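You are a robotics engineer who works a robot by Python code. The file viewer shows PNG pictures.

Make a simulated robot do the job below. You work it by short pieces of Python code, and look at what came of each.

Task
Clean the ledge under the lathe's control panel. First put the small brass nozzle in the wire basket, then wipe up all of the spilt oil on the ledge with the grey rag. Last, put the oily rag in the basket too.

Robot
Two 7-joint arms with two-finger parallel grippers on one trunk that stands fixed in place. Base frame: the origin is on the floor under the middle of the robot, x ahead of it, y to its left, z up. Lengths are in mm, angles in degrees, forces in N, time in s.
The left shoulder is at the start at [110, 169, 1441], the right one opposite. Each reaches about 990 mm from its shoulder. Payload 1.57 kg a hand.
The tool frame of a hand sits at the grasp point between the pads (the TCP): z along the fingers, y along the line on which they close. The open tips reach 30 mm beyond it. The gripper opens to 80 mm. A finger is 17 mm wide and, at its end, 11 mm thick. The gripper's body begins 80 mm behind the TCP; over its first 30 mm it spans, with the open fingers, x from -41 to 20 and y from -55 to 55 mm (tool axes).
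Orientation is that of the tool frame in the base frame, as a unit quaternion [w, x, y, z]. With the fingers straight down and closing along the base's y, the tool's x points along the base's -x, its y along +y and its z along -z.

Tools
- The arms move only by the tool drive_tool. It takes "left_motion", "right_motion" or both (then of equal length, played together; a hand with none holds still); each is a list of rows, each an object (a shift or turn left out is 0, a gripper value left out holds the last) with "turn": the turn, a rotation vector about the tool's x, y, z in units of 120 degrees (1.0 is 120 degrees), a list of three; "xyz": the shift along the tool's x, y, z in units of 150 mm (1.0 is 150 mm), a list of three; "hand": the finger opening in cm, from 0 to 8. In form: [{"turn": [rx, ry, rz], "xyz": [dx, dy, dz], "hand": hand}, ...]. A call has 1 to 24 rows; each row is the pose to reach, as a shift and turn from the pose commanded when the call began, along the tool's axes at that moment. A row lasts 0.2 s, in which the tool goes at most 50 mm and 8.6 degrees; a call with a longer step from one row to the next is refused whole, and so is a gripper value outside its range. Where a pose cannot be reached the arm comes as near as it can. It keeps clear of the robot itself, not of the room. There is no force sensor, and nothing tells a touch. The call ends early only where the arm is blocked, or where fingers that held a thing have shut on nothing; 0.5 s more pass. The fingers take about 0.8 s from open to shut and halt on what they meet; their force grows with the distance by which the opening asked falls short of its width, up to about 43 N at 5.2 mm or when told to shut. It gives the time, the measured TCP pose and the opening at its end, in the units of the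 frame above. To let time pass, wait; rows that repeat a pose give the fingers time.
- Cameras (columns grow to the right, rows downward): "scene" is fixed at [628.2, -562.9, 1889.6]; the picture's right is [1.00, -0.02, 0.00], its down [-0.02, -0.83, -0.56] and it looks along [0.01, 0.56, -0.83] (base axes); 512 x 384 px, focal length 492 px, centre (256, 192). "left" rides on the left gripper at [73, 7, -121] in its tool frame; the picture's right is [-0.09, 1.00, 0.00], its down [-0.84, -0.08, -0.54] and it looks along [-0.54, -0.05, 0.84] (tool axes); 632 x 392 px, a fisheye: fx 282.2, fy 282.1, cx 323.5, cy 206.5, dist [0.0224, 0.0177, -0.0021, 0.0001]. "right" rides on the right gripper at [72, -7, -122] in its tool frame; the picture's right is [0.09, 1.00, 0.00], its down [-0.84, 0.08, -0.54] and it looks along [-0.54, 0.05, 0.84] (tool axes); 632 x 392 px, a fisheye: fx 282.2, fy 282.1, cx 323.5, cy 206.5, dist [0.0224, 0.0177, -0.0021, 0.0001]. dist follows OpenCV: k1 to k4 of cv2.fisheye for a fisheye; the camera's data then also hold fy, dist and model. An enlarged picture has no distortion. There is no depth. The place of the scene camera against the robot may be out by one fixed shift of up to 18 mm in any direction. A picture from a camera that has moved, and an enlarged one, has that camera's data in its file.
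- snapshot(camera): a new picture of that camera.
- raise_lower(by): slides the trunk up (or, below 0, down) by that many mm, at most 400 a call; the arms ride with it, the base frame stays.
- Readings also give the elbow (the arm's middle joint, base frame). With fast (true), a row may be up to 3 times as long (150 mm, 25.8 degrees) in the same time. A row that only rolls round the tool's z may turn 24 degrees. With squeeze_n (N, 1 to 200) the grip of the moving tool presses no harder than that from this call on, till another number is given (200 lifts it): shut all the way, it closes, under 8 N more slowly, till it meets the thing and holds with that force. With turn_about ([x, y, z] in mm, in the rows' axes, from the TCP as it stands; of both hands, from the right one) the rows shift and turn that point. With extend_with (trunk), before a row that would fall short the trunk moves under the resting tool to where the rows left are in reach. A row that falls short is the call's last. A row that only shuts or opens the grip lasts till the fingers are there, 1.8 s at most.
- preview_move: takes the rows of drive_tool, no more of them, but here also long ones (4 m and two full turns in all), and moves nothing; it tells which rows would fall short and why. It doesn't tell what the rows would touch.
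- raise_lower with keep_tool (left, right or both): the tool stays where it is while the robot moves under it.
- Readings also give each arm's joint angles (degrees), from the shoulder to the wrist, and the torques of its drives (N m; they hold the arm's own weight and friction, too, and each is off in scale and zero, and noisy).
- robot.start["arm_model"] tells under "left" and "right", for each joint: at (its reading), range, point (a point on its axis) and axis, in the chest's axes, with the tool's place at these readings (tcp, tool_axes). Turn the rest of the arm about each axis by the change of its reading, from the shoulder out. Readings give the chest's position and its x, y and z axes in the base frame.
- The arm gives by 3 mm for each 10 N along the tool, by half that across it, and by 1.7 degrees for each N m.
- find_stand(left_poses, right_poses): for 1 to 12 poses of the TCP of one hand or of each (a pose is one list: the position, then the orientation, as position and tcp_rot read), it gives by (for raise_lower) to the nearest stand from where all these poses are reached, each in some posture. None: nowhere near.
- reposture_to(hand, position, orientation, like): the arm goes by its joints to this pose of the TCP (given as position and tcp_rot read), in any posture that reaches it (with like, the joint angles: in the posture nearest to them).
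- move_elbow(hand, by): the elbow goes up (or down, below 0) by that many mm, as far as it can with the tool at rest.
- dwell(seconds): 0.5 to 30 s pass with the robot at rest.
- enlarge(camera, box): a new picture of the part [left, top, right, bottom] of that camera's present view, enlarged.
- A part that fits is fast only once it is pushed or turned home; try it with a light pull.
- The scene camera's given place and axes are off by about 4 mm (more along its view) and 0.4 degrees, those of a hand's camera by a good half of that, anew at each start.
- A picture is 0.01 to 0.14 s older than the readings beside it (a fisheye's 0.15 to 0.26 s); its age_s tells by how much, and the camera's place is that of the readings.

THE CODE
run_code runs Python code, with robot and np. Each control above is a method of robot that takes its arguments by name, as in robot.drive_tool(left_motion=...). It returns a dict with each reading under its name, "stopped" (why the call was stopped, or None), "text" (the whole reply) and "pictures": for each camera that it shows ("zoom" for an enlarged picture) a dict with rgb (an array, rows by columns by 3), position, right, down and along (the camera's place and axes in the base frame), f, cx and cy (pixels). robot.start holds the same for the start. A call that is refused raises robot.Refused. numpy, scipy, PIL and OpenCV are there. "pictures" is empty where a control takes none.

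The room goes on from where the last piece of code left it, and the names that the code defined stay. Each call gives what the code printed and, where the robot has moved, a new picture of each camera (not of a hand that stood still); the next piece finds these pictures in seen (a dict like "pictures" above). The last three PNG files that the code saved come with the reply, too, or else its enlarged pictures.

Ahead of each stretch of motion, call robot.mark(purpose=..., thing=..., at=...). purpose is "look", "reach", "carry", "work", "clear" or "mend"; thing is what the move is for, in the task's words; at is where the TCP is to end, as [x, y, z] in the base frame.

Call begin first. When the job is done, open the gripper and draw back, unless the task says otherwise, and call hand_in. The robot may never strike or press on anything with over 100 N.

Request:
begin()

```text
The code runs in /workdir/runs/start0.
time: 0.0
left_position: [653.8, 168.5, 1186.5]
left_tcp_rot: [-0.001, -0.001, 1.0, 0.0]
left_finger_gap: 79.9
left_joint angles: [47.7, 37.2, -29.3, 4.8, 20.9, -39.6, 19.7]
left_joint torques: [-0.33, 14.89, 3.3, 4.12, 0.07, 0.14, 0.04]
left_elbow: [466.7, 230.8, 1405.5]
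right_position: [654.8, -168.6, 1187.4]
right_tcp_rot: [0.001, 0.0, 1.0, 0.0]
right_finger_gap: 80.0
right_joint angles: [47.5, 37.3, -29.2, 4.7, 21.2, -39.6, 19.6]
right_joint torques: [1.67, 9.36, 3.83, 3.19, -0.05, -0.08, 0.04]
right_elbow: [473.0, -236.1, 1403.3]
trunk travel left (down, up): [-755.0, 135.0]
chest position: [4.8, 0.8, 1355.2]
chest axes: [[1.0, 0.0, -0.0034], [0.0, 1.0, 0.0], [0.0034, 0.0, 1.0]]
at 0 s; pictures: scene, right, left
```

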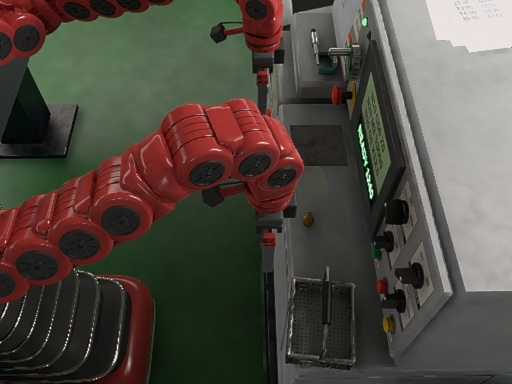

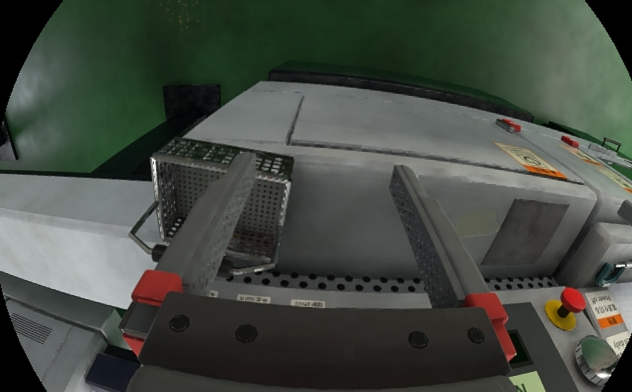

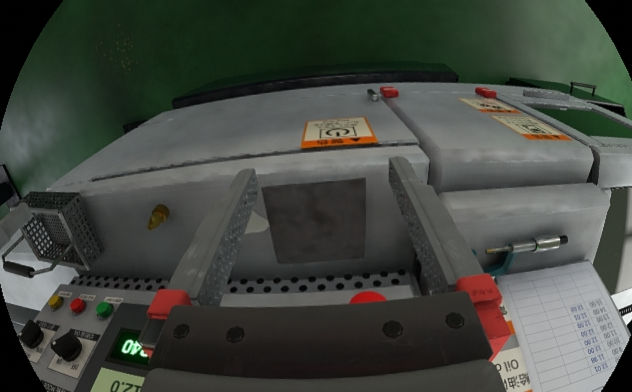

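```python
from PIL import Image
import json
S=robot.start
print(S.keys())
for k,p in S['pictures'].items():
    print(k,{a:(np.round(b,4).tolist() if a!='rgb' and not isinstance(b,str) else '') for a,b in p.items()})
print(S['arm_model'])
z1=robot.enlarge(camera='scene',box=[256,100,384,240])
z2=robot.enlarge(camera='scene',box=[256,250,400,384])
z3=robot.enlarge(camera='left',box=[120,150,400,300])
print(z3['text'])
for z in (z1,z2,z3):
  for k,p in z['pictures'].items():
    print(k,p['rgb'].shape,{a:(np.round(b,4).tolist() if a!='rgb' and not isinstance(b,str) else '') for a,b in p.items()})
```

```text
dict_keys(['stopped', 'text', 'time', 'left_position', 'left_tcp_rot', 'left_finger_gap', 'left_joint angles', 'left_joint torques', 'left_elbow', 'right_position', 'right_tcp_rot', 'right_finger_gap', 'right_joint angles', 'right_joint torques', 'right_elbow', 'trunk travel left (down, up)', 'chest position', 'chest axes', 'pictures', 'arm_model'])
scene {'position': [628.2, -562.9, 1889.6], 'right': [0.9998, -0.0221, 0.0], 'down': [-0.0183, -0.8255, -0.5641], 'along': [0.0125, 0.5639, -0.8257], 'f': 491.6, 'cx': 256.0, 'cy': 192.0, 'age_s': 0.091, 'rgb': ''}
right {'position': [581.8, -177.5, 1308.9], 'right': [-0.0921, 0.9957, 0.0004], 'down': [0.8374, 0.0773, 0.541], 'along': [0.5387, 0.0501, -0.841], 'f': 282.2, 'cx': 323.5, 'cy': 206.5, 'fy': 282.1, 'dist': [0.0224, 0.0177, -0.0021, 0.0001], 'model': '', 'age_s': 0.196, 'rgb': ''}
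left {'position': [583.1, 176.8, 1306.6], 'right': [0.0912, 0.9958, -0.0019], 'down': [0.8381, -0.0756, 0.5401], 'along': [0.5377, -0.0509, -0.8416], 'f': 282.2, 'cx': 323.5, 'cy': 206.5, 'fy': 282.1, 'dist': [0.0224, 0.0177, -0.0021, 0.0001], 'model': '', 'age_s': 0.205, 'rgb': ''}
{'left': {'at': [47.66, 37.15, -29.33, 4.78, 20.91, -39.63, 19.7], 'range': [[-141.0, 141.0], [-24.0, 37.0], [-36.0, 36.0], [-17.0, 37.0], [-164.0, 164.0], [-39.0, 39.0], [-172.0, 172.0]], 'point': [[105.1, 169.4, 85.9], [166.4, 236.1, -60.3], [254.6, 291.2, -20.6], [465.2, 234.0, 50.0], [512.5, 217.0, 78.1], [645.5, 169.6, 50.1], [645.8, 169.6, -9.9]], 'axis': [[-0.0034, 0.0, 1.0], [2.2175, -2.0205, 0.0075], [-0.499, -0.5407, 1.8597], [-0.6001, -3.7514, -1.2517], [-0.822, 0.2942, -0.4876], [-1.0085, -2.8254, -0.0043], [-0.0055, 0.0004, 1.0]], 'slides': [False, False, False, False, False, False, False], 'tcp': [646.7, 169.5, -164.9], 'tool_axes': [[-1.0, -0.001, -0.0055], [-0.001, 1.0, -0.0004], [0.0055, -0.0004, -1.0]]}, 'right': {'at': [47.53, 37.27, -29.22, 4.73, 21.2, -39.62, 19.64], 'range': [[-141.0, 141.0], [-24.0, 37.0], [-36.0, 36.0], [-17.0, 37.0], [-164.0, 164.0], [-39.0, 39.0], [-172.0, 172.0]], 'point': [[105.1, -169.4, 85.9], [166.6, -236.0, -60.0], [254.8, -290.9, -19.6], [465.2, -233.7, 51.6], [512.5, -216.8, 79.7], [645.5, -169.4, 51.8], [645.9, -169.3, -8.2]], 'axis': [[0.0034, 0.0, -1.0], [-2.213, -2.0255, -0.0075], [0.5082, -0.5484, -1.855], [0.5882, -3.7475, 1.269], [0.8218, 0.2942, 0.488], [1.0084, -2.8254, 0.0054], [0.0062, 0.0003, -1.0]], 'slides': [False, False, False, False, False, False, False], 'tcp': [646.8, -169.3, -163.2], 'tool_axes': [[-1.0, 0.0, -0.0062], [0.0, 1.0, 0.0003], [0.0062, 0.0003, -1.0]]}}
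1.89 times; it has an f, cx and cy of its own
zoom (384, 512, 3) {'position': [628.2, -562.9, 1889.6], 'right': [0.9998, -0.0221, 0.0], 'down': [-0.0183, -0.8255, -0.5641], 'along': [0.0125, 0.5639, -0.8257], 'f': 1348.3, 'cx': 80.5, 'cy': 252.3, 'age_s': 0.091, 'rgb': ''}
zoom (384, 512, 3) {'position': [628.2, -562.9, 1889.6], 'right': [0.9998, -0.0221, 0.0], 'down': [-0.0183, -0.8255, -0.5641], 'along': [0.0125, 0.5639, -0.8257], 'f': 1408.6, 'cx': 49.7, 'cy': -166.2, 'age_s': 0.091, 'rgb': ''}
zoom (632, 632, 3) {'position': [583.1, 176.8, 1306.6], 'right': [0.0912, 0.9958, -0.0019], 'down': [0.8381, -0.0756, 0.5401], 'along': [0.5377, -0.0509, -0.8416], 'f': 534.2, 'cx': 478.4, 'cy': 270.5, 'age_s': 0.205, 'rgb': ''}
at 0 s; pictures: 002_zoom.png, 003_zoom.png, 004_zoom.png
```

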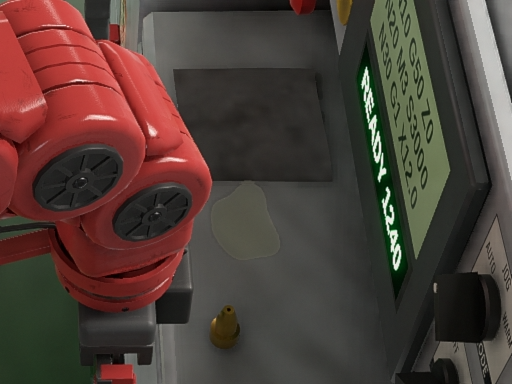

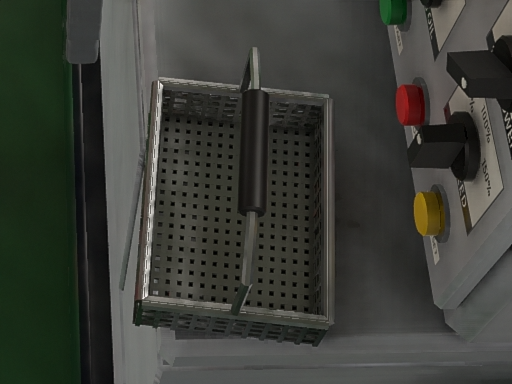

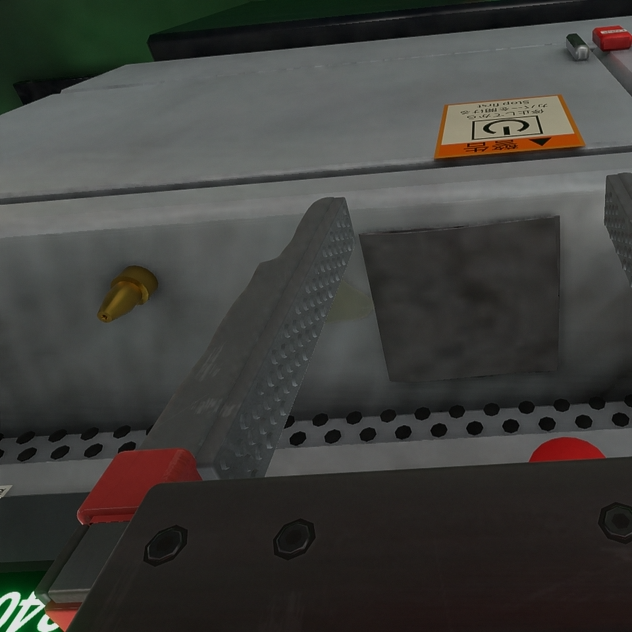

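```python
import cv2
from scipy.spatial.transform import Rotation as Rot
def ray(p,u,v):
    R=np.array([p['right'],p['down'],p['along']],float).T
    if 'dist' in p and p.get('dist') is not None:
        K=np.array([[p['f'],0,p['cx']],[0,p['fy'],p['cy']],[0,0,1.]])
        x=cv2.fisheye.undistortPoints(np.array([[[u,v]]],float),K,np.array(p['dist'],float))[0,0]
        d=np.array([x[0],x[1],1.])
    else:
        d=np.array([(u-p['cx'])/p['f'],(v-p['cy'])/p['f'],1.])
    d=R@d
    return np.array(p['position'],float),d/np.linalg.norm(d)
def proj(p,X):
    R=np.array([p['right'],p['down'],p['along']],float)
    c=R@(np.array(X,float)-np.array(p['position']))
    if 'dist' in p and p.get('dist') is not None:
        r=np.hypot(c[0],c[1]); th=np.arctan2(r,c[2]); k=p['dist']
        td=th*(1+k[0]*th**2+k[1]*th**4+k[2]*th**6+k[3]*th**8)
        return np.array([p['cx']+p['f']*td*c[0]/max(r,1e-9),p['cy']+p['fy']*td*c[1]/max(r,1e-9)])
    return np.array([p['cx']+p['f']*c[0]/c[2],p['cy']+p['f']*c[1]/c[2]])
def tri(*obs):
    A=np.zeros((3,3));b=np.zeros(3);rs=[]
    for p,u,v in obs:
        o,d=ray(p,u,v);M=np.eye(3)-np.outer(d,d);A+=M;b+=M@o;rs.append((o,M))
    X=np.linalg.solve(A,b)
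    return np.round(X,1),[round(float(np.linalg.norm(M@(X-o))),1) for o,M in rs]
def onz(p,u,v,z):
    o,d=ray(p,u,v);return np.round(o+d*(z-o[2])/d[2],1)
def zoom(cam,box,name=None):
    p=robot.enlarge(camera=cam,box=box)['pictures']['zoom']
    if name: Image.fromarray(p['rgb']).save(name)
    return p
Z1=z1['pictures']['zoom'];Z2=z2['pictures']['zoom'];Z3=z3['pictures']['zoom']
Z4=zoom('right',[420,160,600,300])
Z5=zoom('right',[120,120,320,300])
Z6=zoom('left',[0,170,180,320])
```

```text
at 0 s; pictures: 005_zoom.png, 006_zoom.png, 007_zoom.png
```

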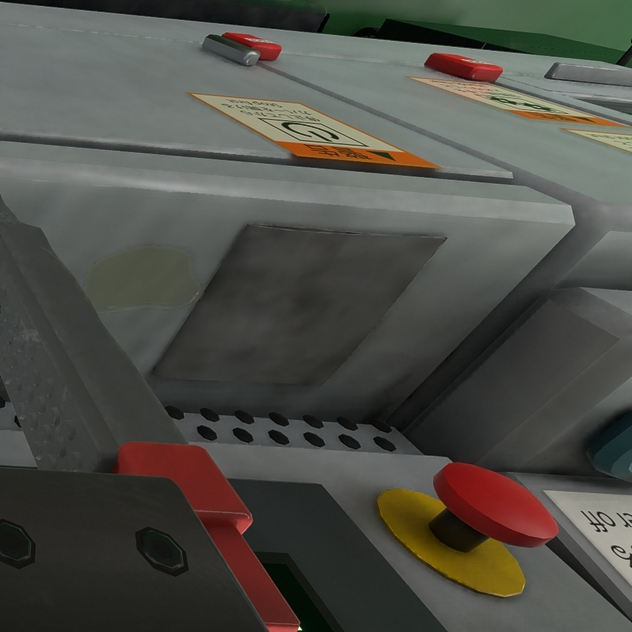

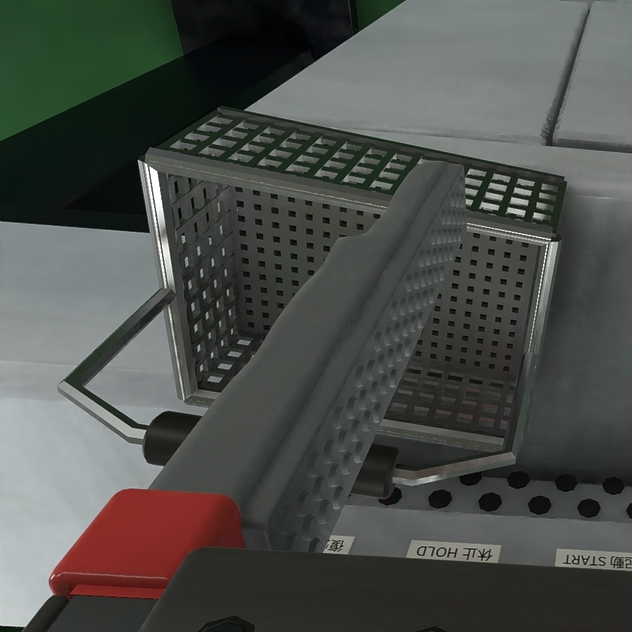

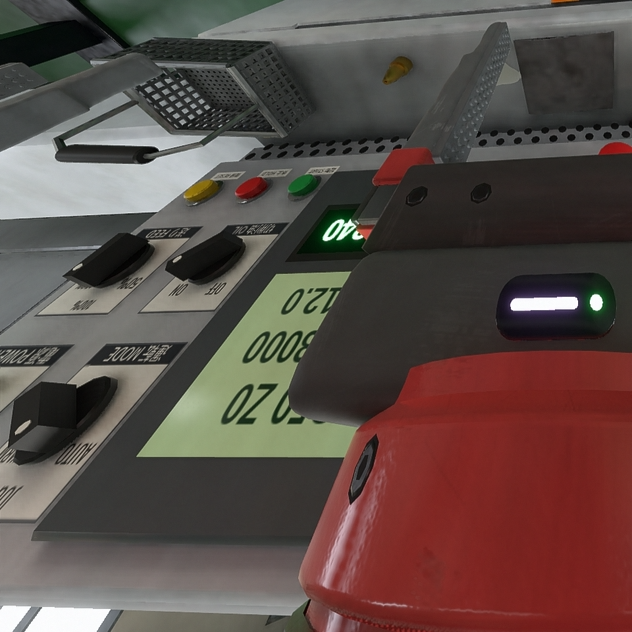

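```python
P0=S['pictures']
print('rag A',tri((Z1,174,69),(Z3,559,216),(Z4,446,237)),tri((Z3,559,216),(Z4,446,237)))
print('rag B',tri((Z1,316,68),(Z3,558,371),(Z4,319,385)),tri((Z3,558,371),(Z4,319,385)))
print('rag C',tri((Z1,333,181),(Z3,391,380),(Z4,152,375)),tri((Z3,391,380),(Z4,152,375)))
print('rag D',tri((Z3,360,235),(Z4,248,225)))
print('noz tip',tri((Z1,229,309),(Z3,104,317)))
print('estop',tri((P0['scene'],337,95),(Z4,497,501)), tri((P0['left'],368,302),(Z4,497,501)))
print('green',tri((Z2,388,8),(Z6,303,184)))
print('red',tri((Z2,404,104),(Z6,250,187)))
print('yellow',tri((Z2,422,213),(Z6,200,190)))
print('basket rim near-x,-y',tri((Z2,138,298),(Z5,142,157)))
print('basket rim near-x,+y',tri((Z2,156,80),(Z5,557,235)))
print('basket rim far-x,-y',tri((Z2,333,323),(Z5,182,402)))
print('basket rim far-x,+y',tri((Z2,332,96),(Z5,515,448)))
print('handle knee -y',tri((Z2,245,284),(Z5,62,388)))
print('handle knee +y',tri((Z2,254,48),(Z5,514,459)))
print('handle grip -y',tri((Z2,252,212),(Z5,147,437)))
print('handle grip +y',tri((Z2,255,92),(Z5,392,473)))
Z7=zoom('scene',[320,0,470,200])
Z8=zoom('scene',[340,180,480,370])
Z9=zoom('scene',[280,160,344,240])
```

```text
rag A (array([ 723.8,  209.6, 1032.5]), [1.0, 1.6, 2.4]) (array([ 722.8,  209.3, 1033.4]), [1.9, 1.9])
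rag B (array([ 844.6,  207.9, 1032.2]), [0.8, 1.0, 1.7]) (array([ 843.2,  207.4, 1033.2]), [1.2, 1.2])
rag C (array([ 845.3,   89.9, 1030.3]), [1.0, 0.5, 0.7]) (array([ 845.1,   90.3, 1030.9]), [0.1, 0.1])
rag D (array([ 726.1,   93.5, 1031.7]), [1.6, 1.6])
noz tip (array([ 747.3,  -51.9, 1066.5]), [1.1, 1.1])
estop (array([ 818.4,  203.6, 1134.3]), [1.8, 1.8]) (array([ 812.4,  199.9, 1134.8]), [3.1, 3.1])
green (array([ 845.8, -169.1, 1120.3]), [2.7, 2.7])
red (array([ 844.3, -233. , 1122. ]), [2.2, 2.2])
yellow (array([ 844.4, -297.8, 1121.8]), [2.7, 2.7])
basket rim near-x,-y (array([ 683. , -332.1, 1085.7]), [0.2, 0.2])
basket rim near-x,+y (array([ 702.5, -196.5, 1079.2]), [0.1, 0.1])
basket rim far-x,-y (array([ 791.7, -347.6, 1083. ]), [0.1, 0.1])
basket rim far-x,+y (array([ 809.7, -210.9, 1079.7]), [1.3, 1.3])
handle knee -y (array([ 737. , -340.9, 1138.7]), [0.5, 0.5])
handle knee +y (array([ 756. , -203.6, 1137.5]), [0.2, 0.2])
handle grip -y (array([ 741.5, -307.9, 1153.6]), [0.7, 0.7])
handle grip +y (array([ 750.9, -238.3, 1152.3]), [0.3, 0.3])
at 0 s; pictures: 008_zoom.png, 009_zoom.png, 010_zoom.png
```

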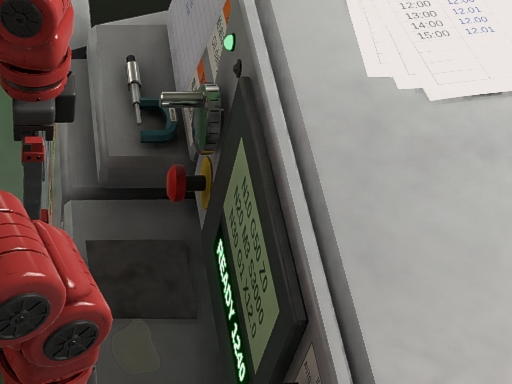

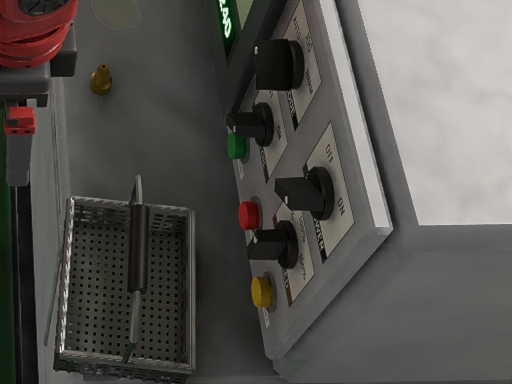

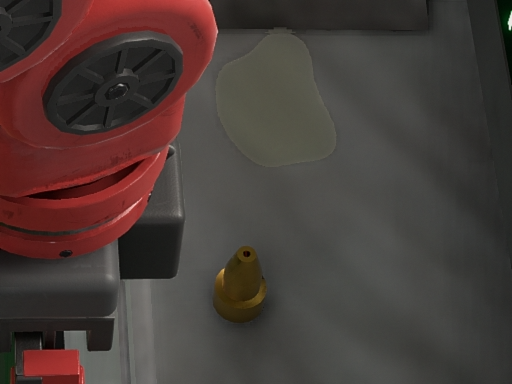

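```python
ZL=1030
oil=[(280,28),(300,40),(311,62),(316,90),(331,120),(335,140),(328,156),(300,162),(270,166),(245,156),(225,130),(216,100),(218,72),(235,60),(255,48)]
OIL=np.array([onz(Z9,u,v,ZL) for u,v in oil]);print(OIL)
oil2=[(84,290),(95,265),(125,250),(160,244),(187,250),(193,275),(200,295),(175,308),(140,308),(105,312)]
print(np.array([onz(Z4,u,v,ZL) for u,v in oil2]))
print('noz tip',tri((Z9,246,254),(Z3,104,317)))
print('noz base',onz(Z9,239,301,ZL),onz(Z9,214,300,ZL),onz(Z9,265,300,ZL),onz(Z9,239,322,ZL))
print('noz base L',onz(Z3,140,280,ZL))
print('ledge front edge',onz(Z1,153,12,ZL),onz(Z1,176,380,ZL),onz(Z1,143,19,ZL),onz(Z2,175,338,ZL),onz(Z4,570,205,ZL),onz(Z4,0,182,ZL))
print('ledge corner',tri((Z1,153,12),(Z4,570,205)))
print('ledge back',onz(Z4,385,422,ZL),onz(Z3,300,417,ZL))
print('screen corners',tri((Z7,243,139),(P0['right'],508,377)))
print('knob mode',tri((Z8,256,50),(Z6,23,428)))
print('knob oil',tri((Z8,231,118),(Z6,174,263)))
print('knob feed',tri((Z8,252,237),(Z6,78,267)))
Z10=zoom('scene',[296,200,322,232],'a.png')
Z11=zoom('left',[140,195,180,235],'b.png')
Z12=zoom('left',[250,165,380,275],'c.png')
```

```text
[[ 776.8   90.8 1030. ]
 [ 785.3   83.7 1030. ]
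 [ 789.1   71.2 1030. ]
 [ 789.7   55.5 1030. ]
 [ 794.8   38.9 1030. ]
 [ 795.4   28.  1030. ]
 [ 791.4   19.5 1030. ]
 [ 778.8   16.6 1030. ]
 [ 765.4   14.8 1030. ]
 [ 754.8   20.4 1030. ]
 [ 747.1   34.5 1030. ]
 [ 744.4   51.  1030. ]
 [ 746.5   66.5 1030. ]
 [ 754.7   73.1 1030. ]
 [ 764.4   79.6 1030. ]]
[[ 779.1   18.1 1030. ]
 [ 760.2   17.8 1030. ]
 [ 748.2   31.3 1030. ]
 [ 742.3   50.  1030. ]
 [ 744.8   67.6 1030. ]
 [ 761.9   79.6 1030. ]
 [ 776.2   91.  1030. ]
 [ 787.6   80.3 1030. ]
 [ 789.6   58.3 1030. ]
 [ 794.8   37.7 1030. ]]
noz tip (array([ 747.2,  -52.1, 1066.2]), [1.4, 1.4])
noz base [ 746.1  -53.7 1030. ] [ 735.5  -53.  1030. ] [ 757.1  -53.5 1030. ] [ 745.2  -64.  1030. ]
noz base L [ 747.8  -50.6 1030. ]
ledge front edge [ 710.6  278.5 1030. ] [ 708.   -89.5 1030. ] [ 701.4  270.3 1030. ] [ 707.6 -340.  1030. ] [ 696.2  266.9 1030. ] [ 711.5  -54.4 1030. ]
ledge corner (array([ 710.5,  309.6, 1001.1]), [3.6, 3.6])
ledge back [ 876.5  281.1 1030. ] [ 877.4   15.4 1030. ]
screen corners (array([ 879. ,  119.2, 1221.4]), [40.0, 40.0])
knob mode (array([ 825.4, -179.5, 1291.1]), [1.4, 1.4])
knob oil (array([ 821.7, -189.7, 1208.5]), [0.9, 0.9])
knob feed (array([ 823.3, -286.7, 1207. ]), [2.2, 2.2])
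at 0 s; pictures: a.png, b.png, c.png
```

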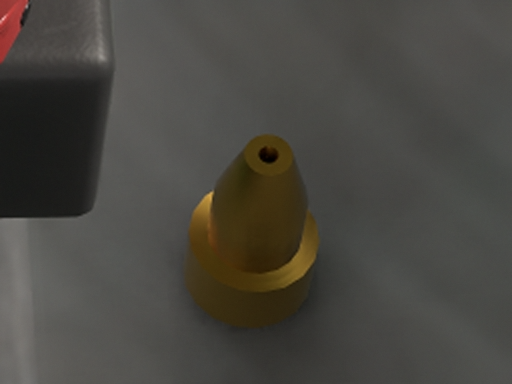

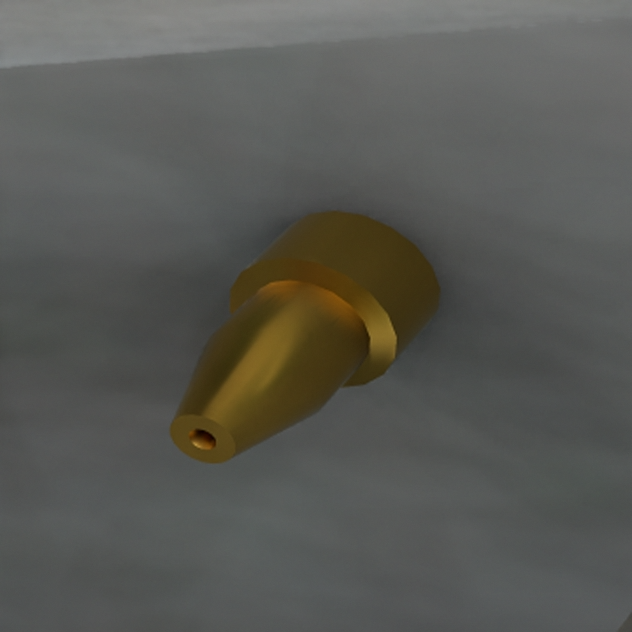

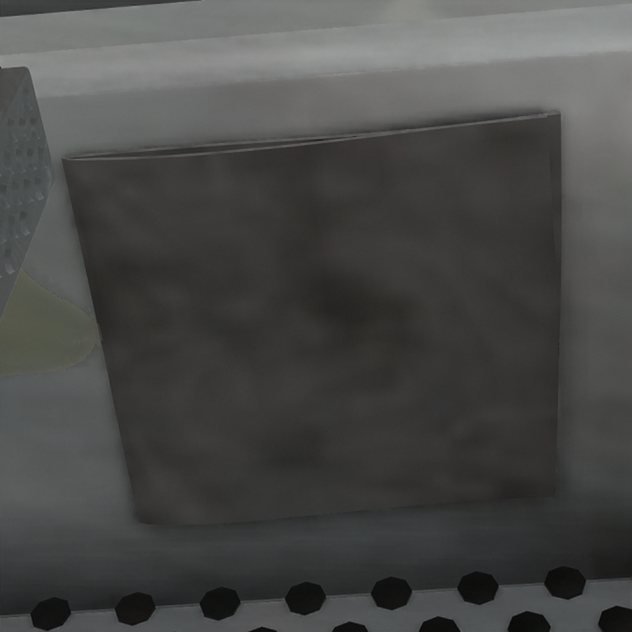

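```python
print('tip',tri((Z10,268.5,154),(Z11,203,439)))
print('base top ctr',tri((Z10,254,237),(Z11,313,323)))
print('base bottom ctr',tri((Z10,249,274),(Z11,360,272)))
from scipy.interpolate import PchipInterpolator, CubicSpline
from scipy.spatial.transform import Slerp, RotationSpline
def q2R(q): return Rot.from_quat([q[1],q[2],q[3],q[0]])
def R2q(R):
    q=R.as_quat();return [float(q[3]),float(q[0]),float(q[1]),float(q[2])]
DOWN=Rot.from_matrix(np.diag([-1.,1,-1]))
def ori(tilt=0,yaw=0,roll=0):
    return Rot.from_euler('z',yaw,degrees=True)*Rot.from_euler('y',-tilt,degrees=True)*DOWN*Rot.from_euler('z',roll,degrees=True)
CMD={h:[np.array(S[h+'_position'],float),q2R(S[h+'_tcp_rot']),8.0] for h in('left','right')}
def path(h,wps,n=None,v=32,w=6.0,ease=True):
    """wps: list of (pos,rot,hand); smooth curve through them -> absolute poses"""
    p0,R0,g0=CMD[h]
    P=[p0];Rs=[R0];G=[g0]
    for p,R,g in wps:
        P.append(np.array(p,float));Rs.append(R if R is not None else Rs[-1]);G.append(g if g is not None else G[-1])
    d=[max(np.linalg.norm(P[i+1]-P[i])/v,np.degrees((Rs[i].inv()*Rs[i+1]).magnitude())/w,0.3) for i in range(len(P)-1)]
    s=np.r_[0,np.cumsum(d)]
    if n is None: n=max(2,int(np.ceil(s[-1]*(1.25 if ease else 1))))
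    t=np.arange(1,n+1)/n
    if ease:
        a=0.22; vm=1/(1-a)
        t=np.where(t<a,vm*t*t/(2*a),np.where(t>1-a,1-vm*(1-t)**2/(2*a),vm*(t-a/2)))
    u=np.clip(t*s[-1],0,s[-1])
    pp=PchipInterpolator(s,np.array(P))(u)
    rr=Slerp(s,Rot.concatenate(Rs))(u)
    gg=np.interp(u,s,G)
    return [(pp[i],rr[i],float(gg[i])) for i in range(n)]
def rows(h,poses):
    p0,R0,g0=CMD[h];out=[];gl=g0
    for p,R,g in poses:
        r={'xyz':(R0.inv().apply(p-p0)/150).tolist(),'turn':(np.degrees((R0.inv()*R).as_rotvec())/120).tolist()}
        if g is not None and abs(g-gl)>1e-6: r['hand']=float(np.clip(g,0,8));gl=g
        out.append(r)
    return out
def show(r):
    for k in ('stopped','time'): print(k,r.get(k))
    for h in('left','right'):
        if h+'_position' in r:
            R=q2R(r[h+'_tcp_rot'])
            print(h,r[h+'_position'],'cmd',np.round(CMD[h][0],1),'rot err',np.round(np.degrees((R*CMD[h][1].inv()).as_rotvec()),2),'gap',r[h+'_finger_gap'],'\n  q',r[h+'_joint angles'],'\n  tau',r[h+'_joint torques'],'elbow',r[h+'_elbow'])
    print('chest',r.get('chest position'))
def drive(left=None,right=None,**kw):
    a={}
    if left: a['left_motion']=rows('left',left)
    if right: a['right_motion']=rows('right',right)
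    r=robot.drive_tool(**a,**kw)
    for h,ps in(('left',left),('right',right)):
        if ps: CMD[h]=[np.array(ps[-1][0]),ps[-1][1],ps[-1][2]]
    show(r)
    if r.get('stopped'): print(r['text'])
    return r
def prev(left=None,right=None):
    a={}
    if left: a['left_motion']=rows('left',left)
    if right: a['right_motion']=rows('right',right)
    print(robot.preview_move(**a)['text'])
RN=ori(25,-8)
prev(right=[(np.array(p,float),RN,8.) for p in([712,-48,1115],[737,-51,1061],[730,-60,1140],[690,-200,1150],[690,-285,1150],[720,-290,1065],[680,-285,1160],[560,-380,1220])])
for t in (0,10,20):
    prev(left=[(np.array(p,float),ori(t,0),8.) for p in([750,150,1110],[770,150,1057],[770,-30,1057],[720,-50,1200],[700,-270,1200],[715,-270,1110])])
Z13=zoom('left',[255,172,295,212],'a.png')
Z14=zoom('left',[340,165,380,205],'b.png')
Z15=zoom('scene',[285,118,352,172],'c.png')
```

```text
tip (array([ 747.4,  -51.9, 1066.1]), [1.3, 1.3])
base top ctr (array([ 747.3,  -52.2, 1040.1]), [1.4, 1.4])
base bottom ctr (array([ 747.3,  -52.2, 1027.8]), [1.1, 1.1])
right hand would fall short: row 4, 5, 7, 8 (row 4: joint 3, 6 at its end (1 is at the shoulder); short by 24.0 mm and 0.0 degrees; the last pose is in reach with the trunk moved by 100.0 mm; with extend_with the robot looks for a place from which the rows are in reach)
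left hand would fall short: row 1, 2, 3, 4, 5, 6 (row 1: the arm can't take that pose from this posture; short by 30.0 mm and 0.0 degrees; no clear posture reaches the last pose from here; with extend_with the robot looks for a place from which the rows are in reach)
left hand would fall short: row 3, 4, 5, 6 (row 3: the arm can't take that pose from this posture; short by 113.0 mm and 0.0 degrees; no clear posture reaches the last pose from here; with extend_with the robot looks for a place from which the rows are in reach)
left hand would fall short: row 5, 6 (row 5: the arm would meet the other arm; short by 190.0 mm and 0.0 degrees; no clear posture reaches the last pose from here; it does with the tool turned by [0.0, -30.0, 0.0] degrees about the base axes; with extend_with the robot looks for a place from which the rows are in reach)
at 0 s; pictures: scene, a.png, b.png, c.png
```

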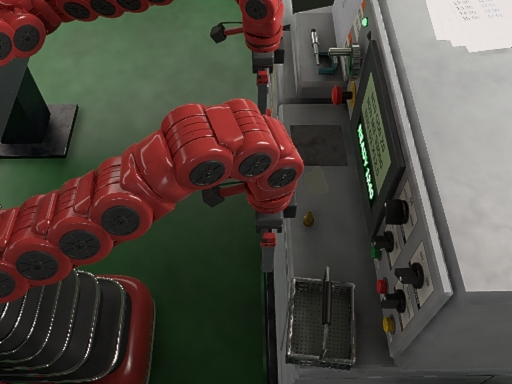

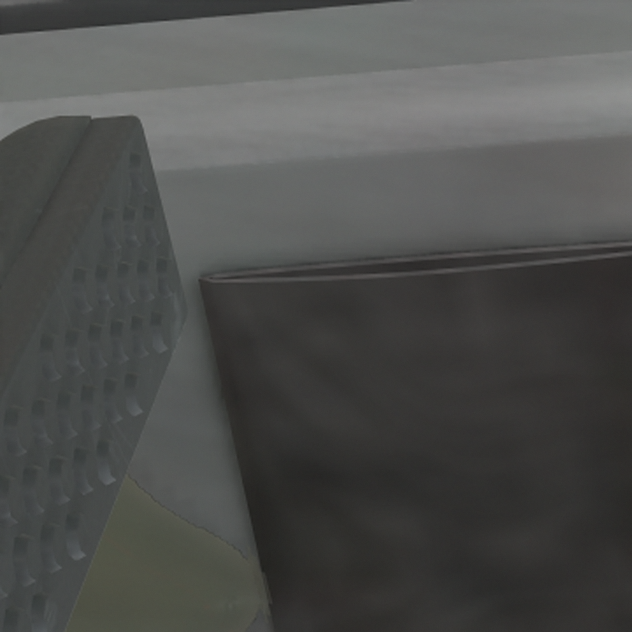

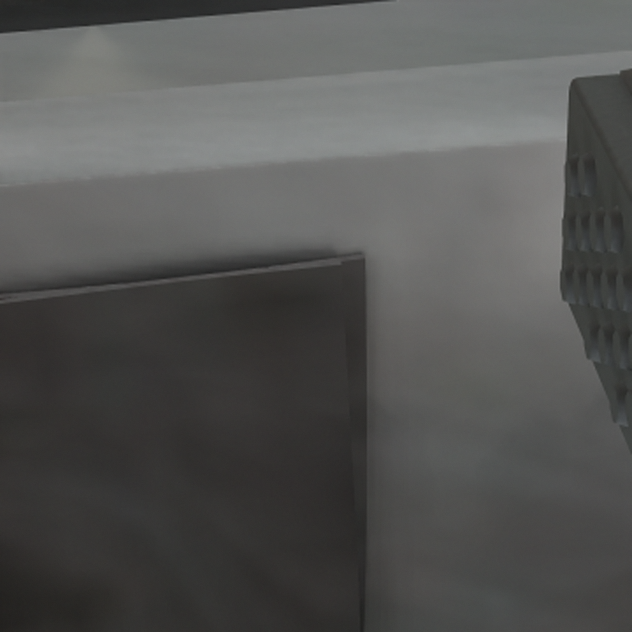

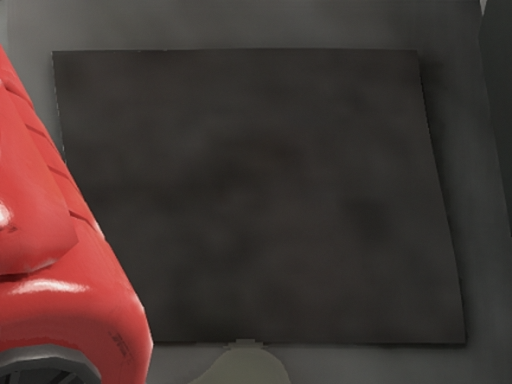

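```python
from scipy.optimize import least_squares
AM=S['arm_model']
CH0=np.array(S['chest position']);CA=np.array(S['chest axes']).T
def fk(h,q,ch=CH0,full=False):
    m=AM[h];R=np.eye(3);t=np.zeros(3);pts=[]
    for i in range(7):
        p=np.array(m['point'][i]);a=np.array(m['axis'][i])
        pts.append(ch+CA@(R@p+t))
        Ri=Rot.from_rotvec(a*np.radians(q[i]-m['at'][i])).as_matrix()
        t=t+R@(p-Ri@p);R=R@Ri
    P=ch+CA@(R@np.array(m['tcp'])+t);Rt=CA@R@np.array(m['tool_axes']).T
    return (P,Rt,np.array(pts)) if full else (P,Rt)
def ik(h,p,R,dz=0,q0=None):
    m=AM[h];lo,hi=np.array(m['range']).T
    q0=np.clip(np.array(m['at'] if q0 is None else q0,float),lo+.1,hi-.1)
    Rm=R.as_matrix();ch=CH0+[0,0,dz]
    def f(q):
        P,Rt=fk(h,q,ch)
        return np.r_[P-p,np.degrees(Rot.from_matrix(Rt@Rm.T).as_rotvec())*5,(q-q0)*0.003]
    r=least_squares(f,q0,bounds=(lo,hi),max_nfev=60)
    return r.x,np.linalg.norm(r.fun[:6])
print(fk('right',S['right_joint angles'])[0])
for h,pts in (('right',[[712,-48,1115],[737,-51,1061],[700,-200,1135],[695,-285,1135],[720,-290,1065],[680,-285,1140],[600,-400,1200],[770,150,1057],[770,0,1057],[700,-270,1220]]),('left',[[750,150,1110],[770,150,1057],[770,-10,1057],[720,-50,1200],[700,-270,1220],[715,-270,1110]])):
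  for dz in (0,60,120):
    for t in (15,25,35):
        print(h,dz,t,[int(ik(h,np.array(p,float),ori(t,-8 if h=='right' else 0),dz)[1]) for p in pts])
```

```text
[ 651.09468766 -168.67779403 1189.95493873]
right 0 15 [0, 0, 0, 0, 0, 0, 13, 55, 8, 0]
right 0 25 [0, 0, 15, 9, 0, 22, 41, 34, 0, 2]
right 0 35 [11, 0, 41, 34, 0, 48, 67, 16, 0, 33]
right 60 15 [0, 0, 0, 0, 0, 0, 21, 61, 14, 0]
right 60 25 [0, 0, 0, 0, 0, 5, 46, 41, 0, 10]
right 60 35 [0, 0, 11, 6, 0, 19, 68, 25, 0, 38]
right 120 15 [0, 0, 0, 0, 0, 0, 9, 72, 25, 0]
right 120 25 [0, 0, 0, 0, 0, 0, 28, 54, 3, 0]
right 120 35 [0, 0, 0, 0, 0, 0, 23, 40, 0, 20]
left 0 15 [0, 0, 9, 0, 69, 68]
left 0 25 [0, 0, 0, 0, 47, 47]
left 0 35 [0, 0, 0, 0, 26, 28]
left 60 15 [0, 0, 14, 0, 61, 69]
left 60 25 [0, 0, 0, 0, 40, 49]
left 60 35 [0, 0, 0, 0, 20, 32]
left 120 15 [0, 4, 25, 0, 58, 75]
left 120 25 [0, 0, 2, 0, 37, 57]
left 120 35 [0, 0, 0, 0, 20, 42]
at 0 s; pictures: none, as the robot has not moved
```

```python
ZL=1028
def zt(R): return R.apply([0,0,1.])
NZ=np.array([747.3,-52.2,1028])
U=np.array([np.cos(np.radians(8)),-np.sin(np.radians(8)),0]);V=np.array([-U[1],U[0],0])
G=NZ+2*U+[0,0,6.5]-30*zt(RN)
PRE=G-50*zt(RN)
print(G,PRE)
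ps=path('right',[([697,-85,1145],ori(16,-5),5.8),(PRE,RN,4.8)])
print(len(ps));prev(right=ps)
prev(right=[(PRE,RN,8),(G,RN,8),(np.array([728,-70,1115.]),ori(23,-8),8),(np.array([724,-160,1132.]),ori(21,-8),8),(np.array([718,-220,1132.]),ori(21,-8),8),(np.array([712,-285,1125.]),ori(23,-8),8),(np.array([722,-292,1065.]),RN,8)])
```

```text
[ 736.72537504  -50.71383338 1061.68923361] [ 715.80010655  -47.77297868 1107.00462296]
7
every row is in reach
every row is in reach
at 0 s; pictures: scene
```

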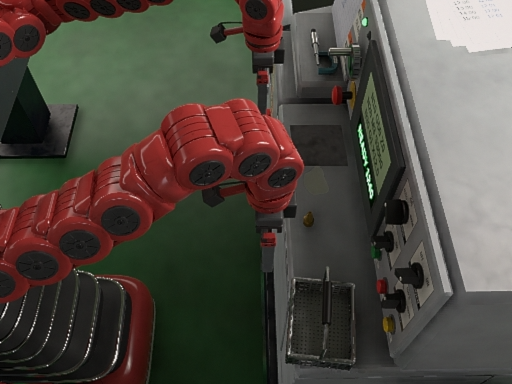

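```python
robot.mark(purpose='reach',thing='small brass nozzle',at=G.round(0).tolist())
r=drive(right=ps)
Za=zoom('right',[240,130,420,290],'a.png')
print(proj(Za,NZ),proj(Za,NZ+[0,0,38]))
```

```text
stopped None
time 3.1
left [654.0, 168.9, 1186.4] cmd [ 653.8  168.5 1186.5] rot err [0. 0. 0.] gap 79.9 
  q [47.6, 37.4, -29.3, 4.5, 21.5, -39.4, 19.6] 
  tau [-0.56, 14.7, 3.41, 3.84, 0.09, 0.13, 0.01] elbow [469.9, 233.8, 1409.9]
right [713.4, -47.6, 1106.9] cmd [ 715.8  -47.8 1107. ] rot err [-0.1   0.36  0.1 ] gap 47.1 
  q [29.6, 21.4, -36.9, 13.3, -45.1, -35.8, 21.6] 
  tau [2.1, 9.99, -3.87, 2.45, -0.45, 0.3, 0.04] elbow [436.9, -83.2, 1253.0]
chest [4.5, 0.1, 1354.9]
[295.00471619  71.20832965] [288.03537538 201.42275626]
at 3 s; pictures: scene, right, a.png
```

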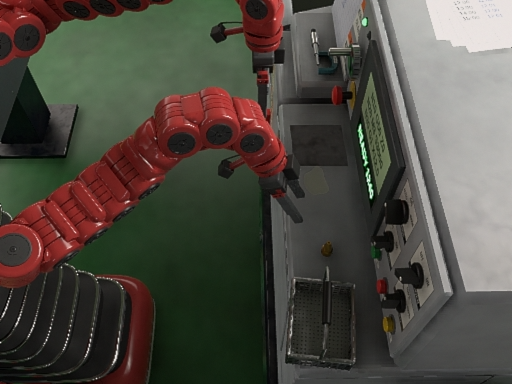

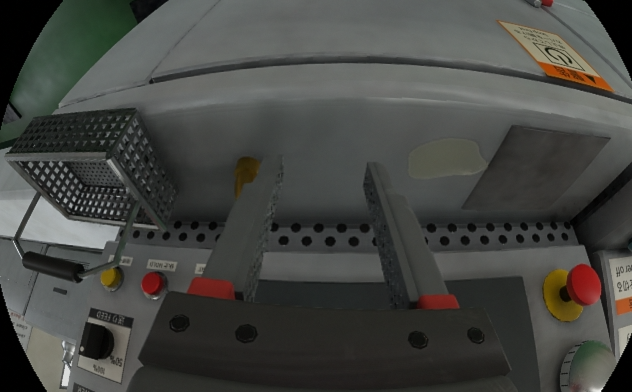

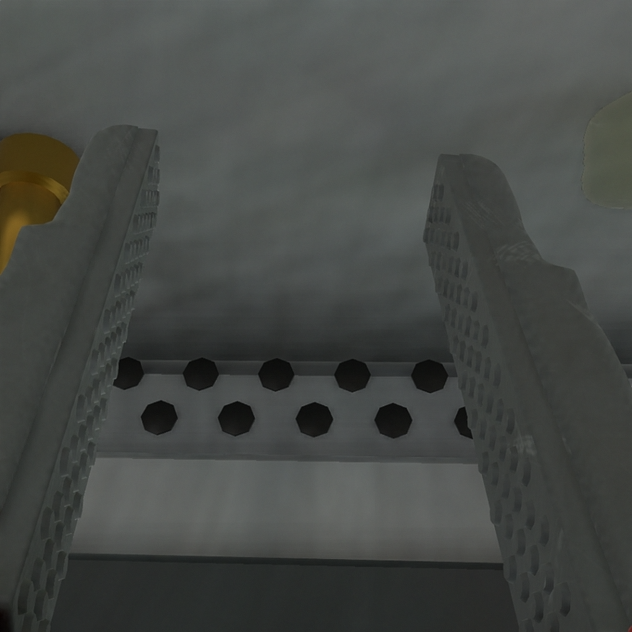

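```python
print(r['text'])
Za=zoom('right',[222,145,272,205],'a.png')
Zb=zoom('scene',[314,232,340,264],'b.png')
Zc=zoom('scene',[256,100,416,384],'c.png')
Pl=robot.snapshot(camera='left')['pictures']['left']
print(onz(seen['scene'],326,251,ZL))
print(proj(Pl,onz(seen['scene'],326,251,ZL)))
```

```text
time: 3.1
left_position: [654.0, 168.9, 1186.4]
left_tcp_rot: [-0.001, -0.001, 1.0, 0.0]
left_finger_gap: 79.9
left_joint angles: [47.6, 37.4, -29.3, 4.5, 21.5, -39.4, 19.6]
left_joint torques: [-0.56, 14.7, 3.41, 3.84, 0.09, 0.13, 0.01]
left_elbow: [469.9, 233.8, 1409.9]
right_position: [713.4, -47.6, 1106.9]
right_tcp_rot: [0.213, 0.067, 0.975, -0.016]
right_finger_gap: 47.1
right_joint angles: [29.6, 21.4, -36.9, 13.3, -45.1, -35.8, 21.6]
right_joint torques: [2.1, 9.99, -3.87, 2.45, -0.45, 0.3, 0.04]
right_elbow: [436.9, -83.2, 1253.0]
right joints allow a turn about the tool's z of: [160.0, -190.0]
trunk travel left (down, up): [-755.0, 135.0]
chest position: [4.5, 0.1, 1354.9]
chest axes: [[1.0, 0.0, -0.0033], [0.0, 1.0, -0.0005], [0.0033, 0.0005, 1.0]]
[ 775.4 -117.7 1028. ]
[134.29046883 229.15026046]
at 3 s; pictures: a.png, b.png, c.png
```

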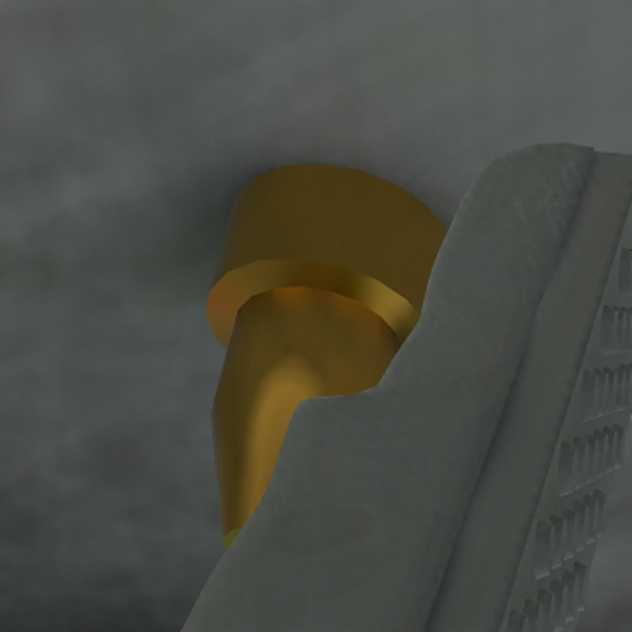

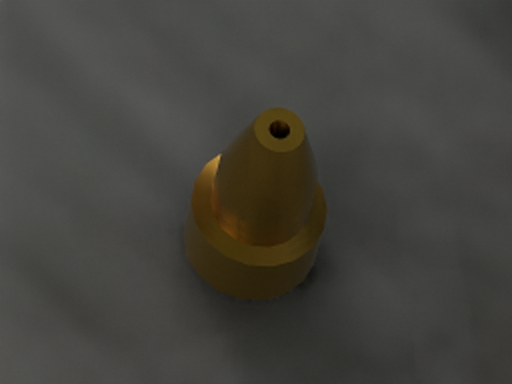

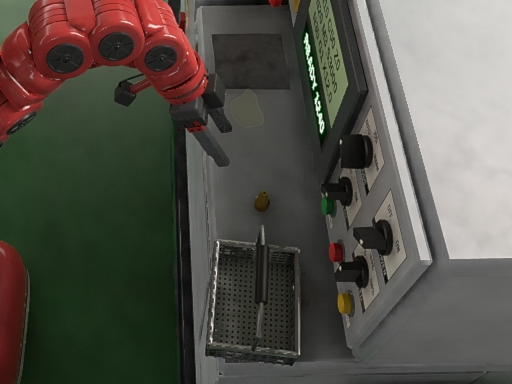

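```python
print('tip',onz(Zb,279.5,129.5,1066.1),'old by scene only',onz(Z10,268.5,154,1066.1))
print('base top',tri((Zb,259,207),(Za,321,328)))
print('base bot',tri((Zb,252,240),(Za,343,230)))
Zd=zoom('left',[112,212,152,252],'a.png')
Ze=zoom('right',[0,90,200,290],'b.png')
Zf=zoom('right',[400,105,620,225],'c.png')
for X in ([702.5,-196.5,1079.2],[809.7,-210.9,1079.7],[683,-332.1,1085.7],[756,-203.6,1137.5]): print(proj(Ze,X))
for X in ([723.8,209.6,1032.5],[844.6,207.9,1032.2],[845.3,89.9,1030.3],[726.1,93.5,1031.7]): print(proj(Zf,X))
```

```text
tip [ 776.3 -120.1 1066.1] old by scene only [ 746.1  -52.6 1066.1]
base top (array([ 776.3, -120.4, 1041.1]), [0.3, 0.3])
base bot (array([ 776.4, -120.2, 1028.5]), [0.1, 0.1])
[178.14645844 283.43932876]
[223.30394736 329.61190245]
[ 31.19985033 275.3639574 ]
[183.89676068 352.76058836]
[542.69038515 268.04178907]
[304.15631027 429.74808216]
[106.56027441 426.71573305]
[226.46064487 276.53705484]
at 3 s; pictures: a.png, b.png, c.png
```

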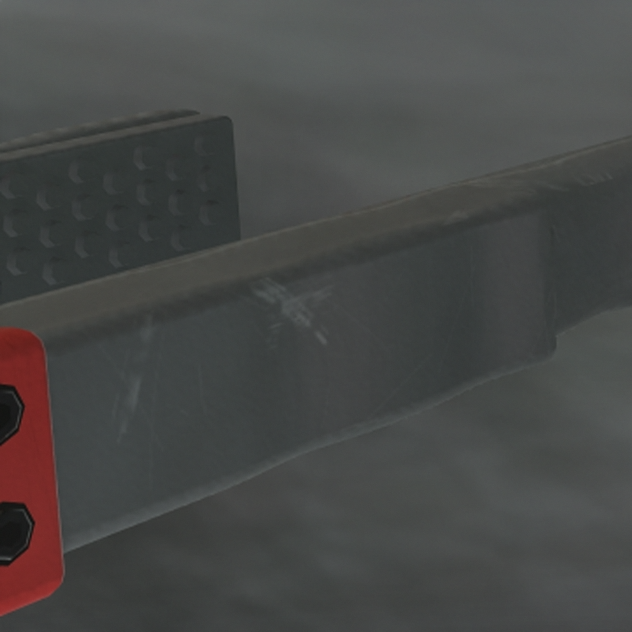

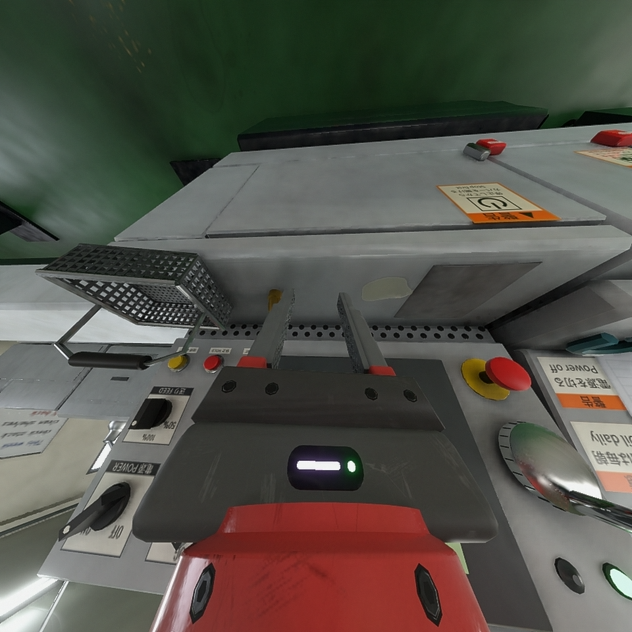

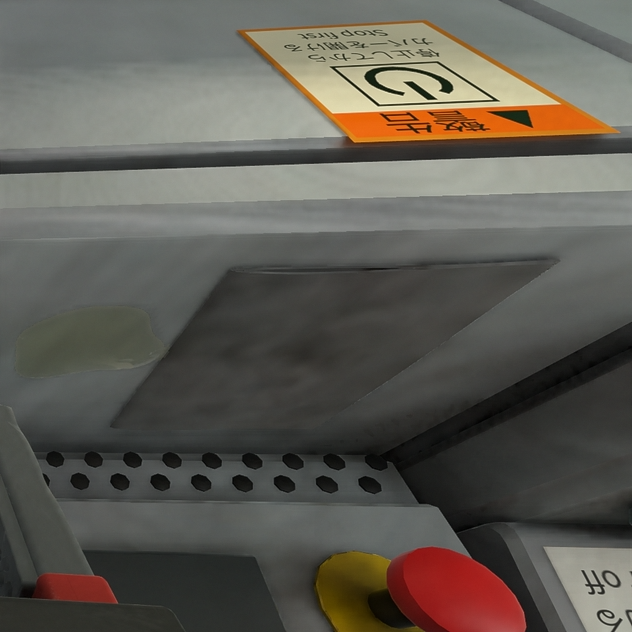

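```python
NZ=np.array([776.6,-120.1,1028.3])
G=NZ+2*U+[0,0,6.7]-30*zt(RN)+[1.5,0,0]
ps=path('right',[([744,-110,1108],RN,None),(G-28*zt(RN),RN,None),(G,RN,None)],n=9)
for p in ps: print(p[0].round(1))
robot.mark(purpose='reach',thing='small brass nozzle',at=G.round(0).tolist())
r=drive(right=ps)
Za=zoom('right',[270,120,390,240],'a.png')
Zb=zoom('scene',[290,205,360,275],'b.png')
print(proj(Za,NZ),proj(Za,NZ+[0,0,38]))
```

```text
[ 717.4  -53.6 1107.2]
[ 722.4  -69.8 1107.6]
[ 729.4  -87.6 1107.9]
[ 736.7 -101.2 1108. ]
[ 744.3 -110.3 1108. ]
[ 752.7 -115.9 1094.3]
[ 760.4 -117.9 1078.2]
[ 765.8 -118.6 1066.3]
[ 767.5 -118.6 1062.2]
stopped None
time 5.4
left [653.9, 168.7, 1186.4] cmd [ 653.8  168.5 1186.5] rot err [0. 0. 0.] gap 79.9 
  q [47.7, 37.4, -29.3, 4.5, 21.5, -39.4, 19.6] 
  tau [-0.45, 14.97, 4.08, 3.93, 0.11, 0.13, -0.02] elbow [471.3, 233.0, 1404.4]
right [764.2, -119.0, 1063.5] cmd [ 767.5 -118.6 1062.2] rot err [-0.1   0.36  0.1 ] gap 47.1 
  q [25.2, 22.1, -25.3, 12.7, -29.6, -33.2, 15.7] 
  tau [1.31, 13.05, -2.74, 3.53, -0.17, 0.2, 0.11] elbow [471.1, -135.1, 1228.2]
chest [4.7, -0.2, 1354.9]
[311.03141237 231.33454871] [300.20522303 503.25842186]
at 5 s; pictures: scene, right, a.png, b.png
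```

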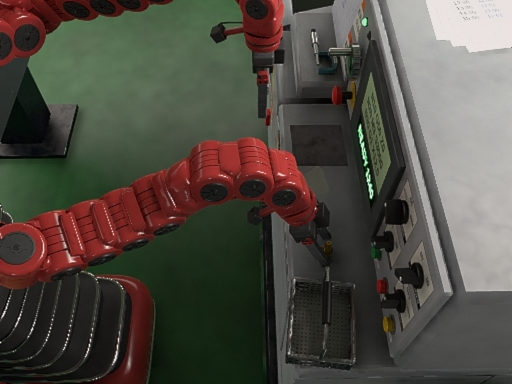

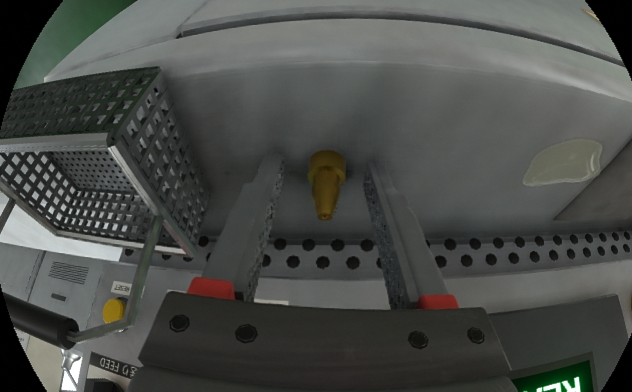

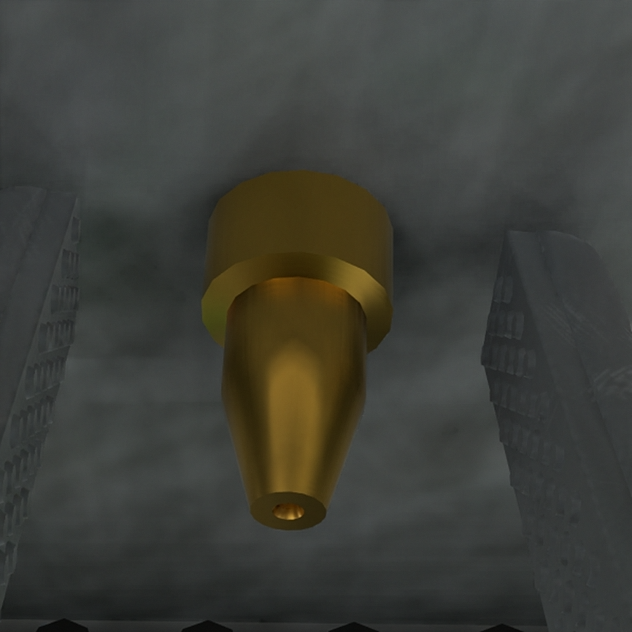

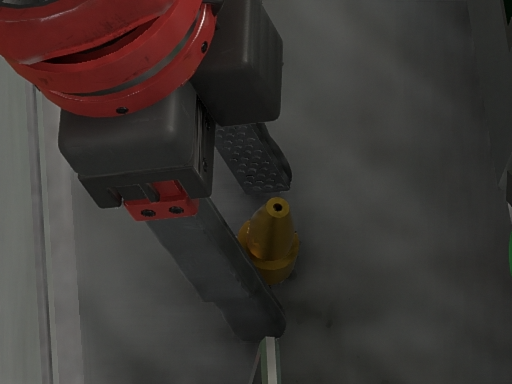

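```python
def sync(r,h):
    CMD[h][0]=np.array(r[h+'_position'],float);CMD[h][1]=q2R(r[h+'_tcp_rot'])
sync(r,'right')
p0,R0,_=CMD['right']
for x in(8.5,-8.5):
    for y in(-23.55,23.55):
        X=p0+R0.apply([x,y,30]);print(X.round(1),proj(Za,X).round(),proj(Zb,X).round())
print('nozzle tip',tri((Za,288,510),(Zb,278,207)),'finger far corner',tri((Za,483,362),(Zb,290,189)))
g=p0+[1.3,0,-1.5]
r=drive(right=[(g,R0,4.8),(g,R0,0.0)],squeeze_n=22)
Za=zoom('right',[270,120,390,240],'a.png')
Zb=zoom('scene',[290,205,360,275],'b.png')
Zc=zoom('scene',[276,260,366,376],'c.png')
```

```text
[ 765.7 -143.1 1032.8] [103. 197.] [243. 311.]
[ 772.2  -96.4 1032.6] [515. 232.] [248. 194.]
[ 781.  -145.2 1039.8] [100. 331.] [290. 307.]
[ 787.5  -98.5 1039.7] [490. 362.] [294. 189.]
nozzle tip (array([ 776. , -121.1, 1067.7]), [0.3, 0.3]) finger far corner (array([ 786. ,  -99.4, 1040.9]), [0.1, 0.1])
stopped None
time 7.9
left [654.0, 168.7, 1186.4] cmd [ 653.8  168.5 1186.5] rot err [0. 0. 0.] gap 79.9 
  q [47.7, 37.4, -29.3, 4.5, 21.5, -39.4, 19.6] 
  tau [-0.32, 14.92, 3.91, 3.54, 0.12, 0.09, -0.05] elbow [471.3, 233.0, 1404.4]
right [767.2, -119.2, 1061.4] cmd [ 765.5 -119.  1062. ] rot err [0. 0. 0.] gap 20.5 
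  q [25.0, 22.2, -25.1, 12.5, -29.3, -33.0, 15.9] 
  tau [1.56, 14.2, -2.85, 4.21, -0.26, 0.55, 0.06] elbow [475.7, -133.7, 1232.1]
chest [4.8, -0.2, 1354.9]
at 8 s; pictures: scene, right, a.png, b.png, c.png
```

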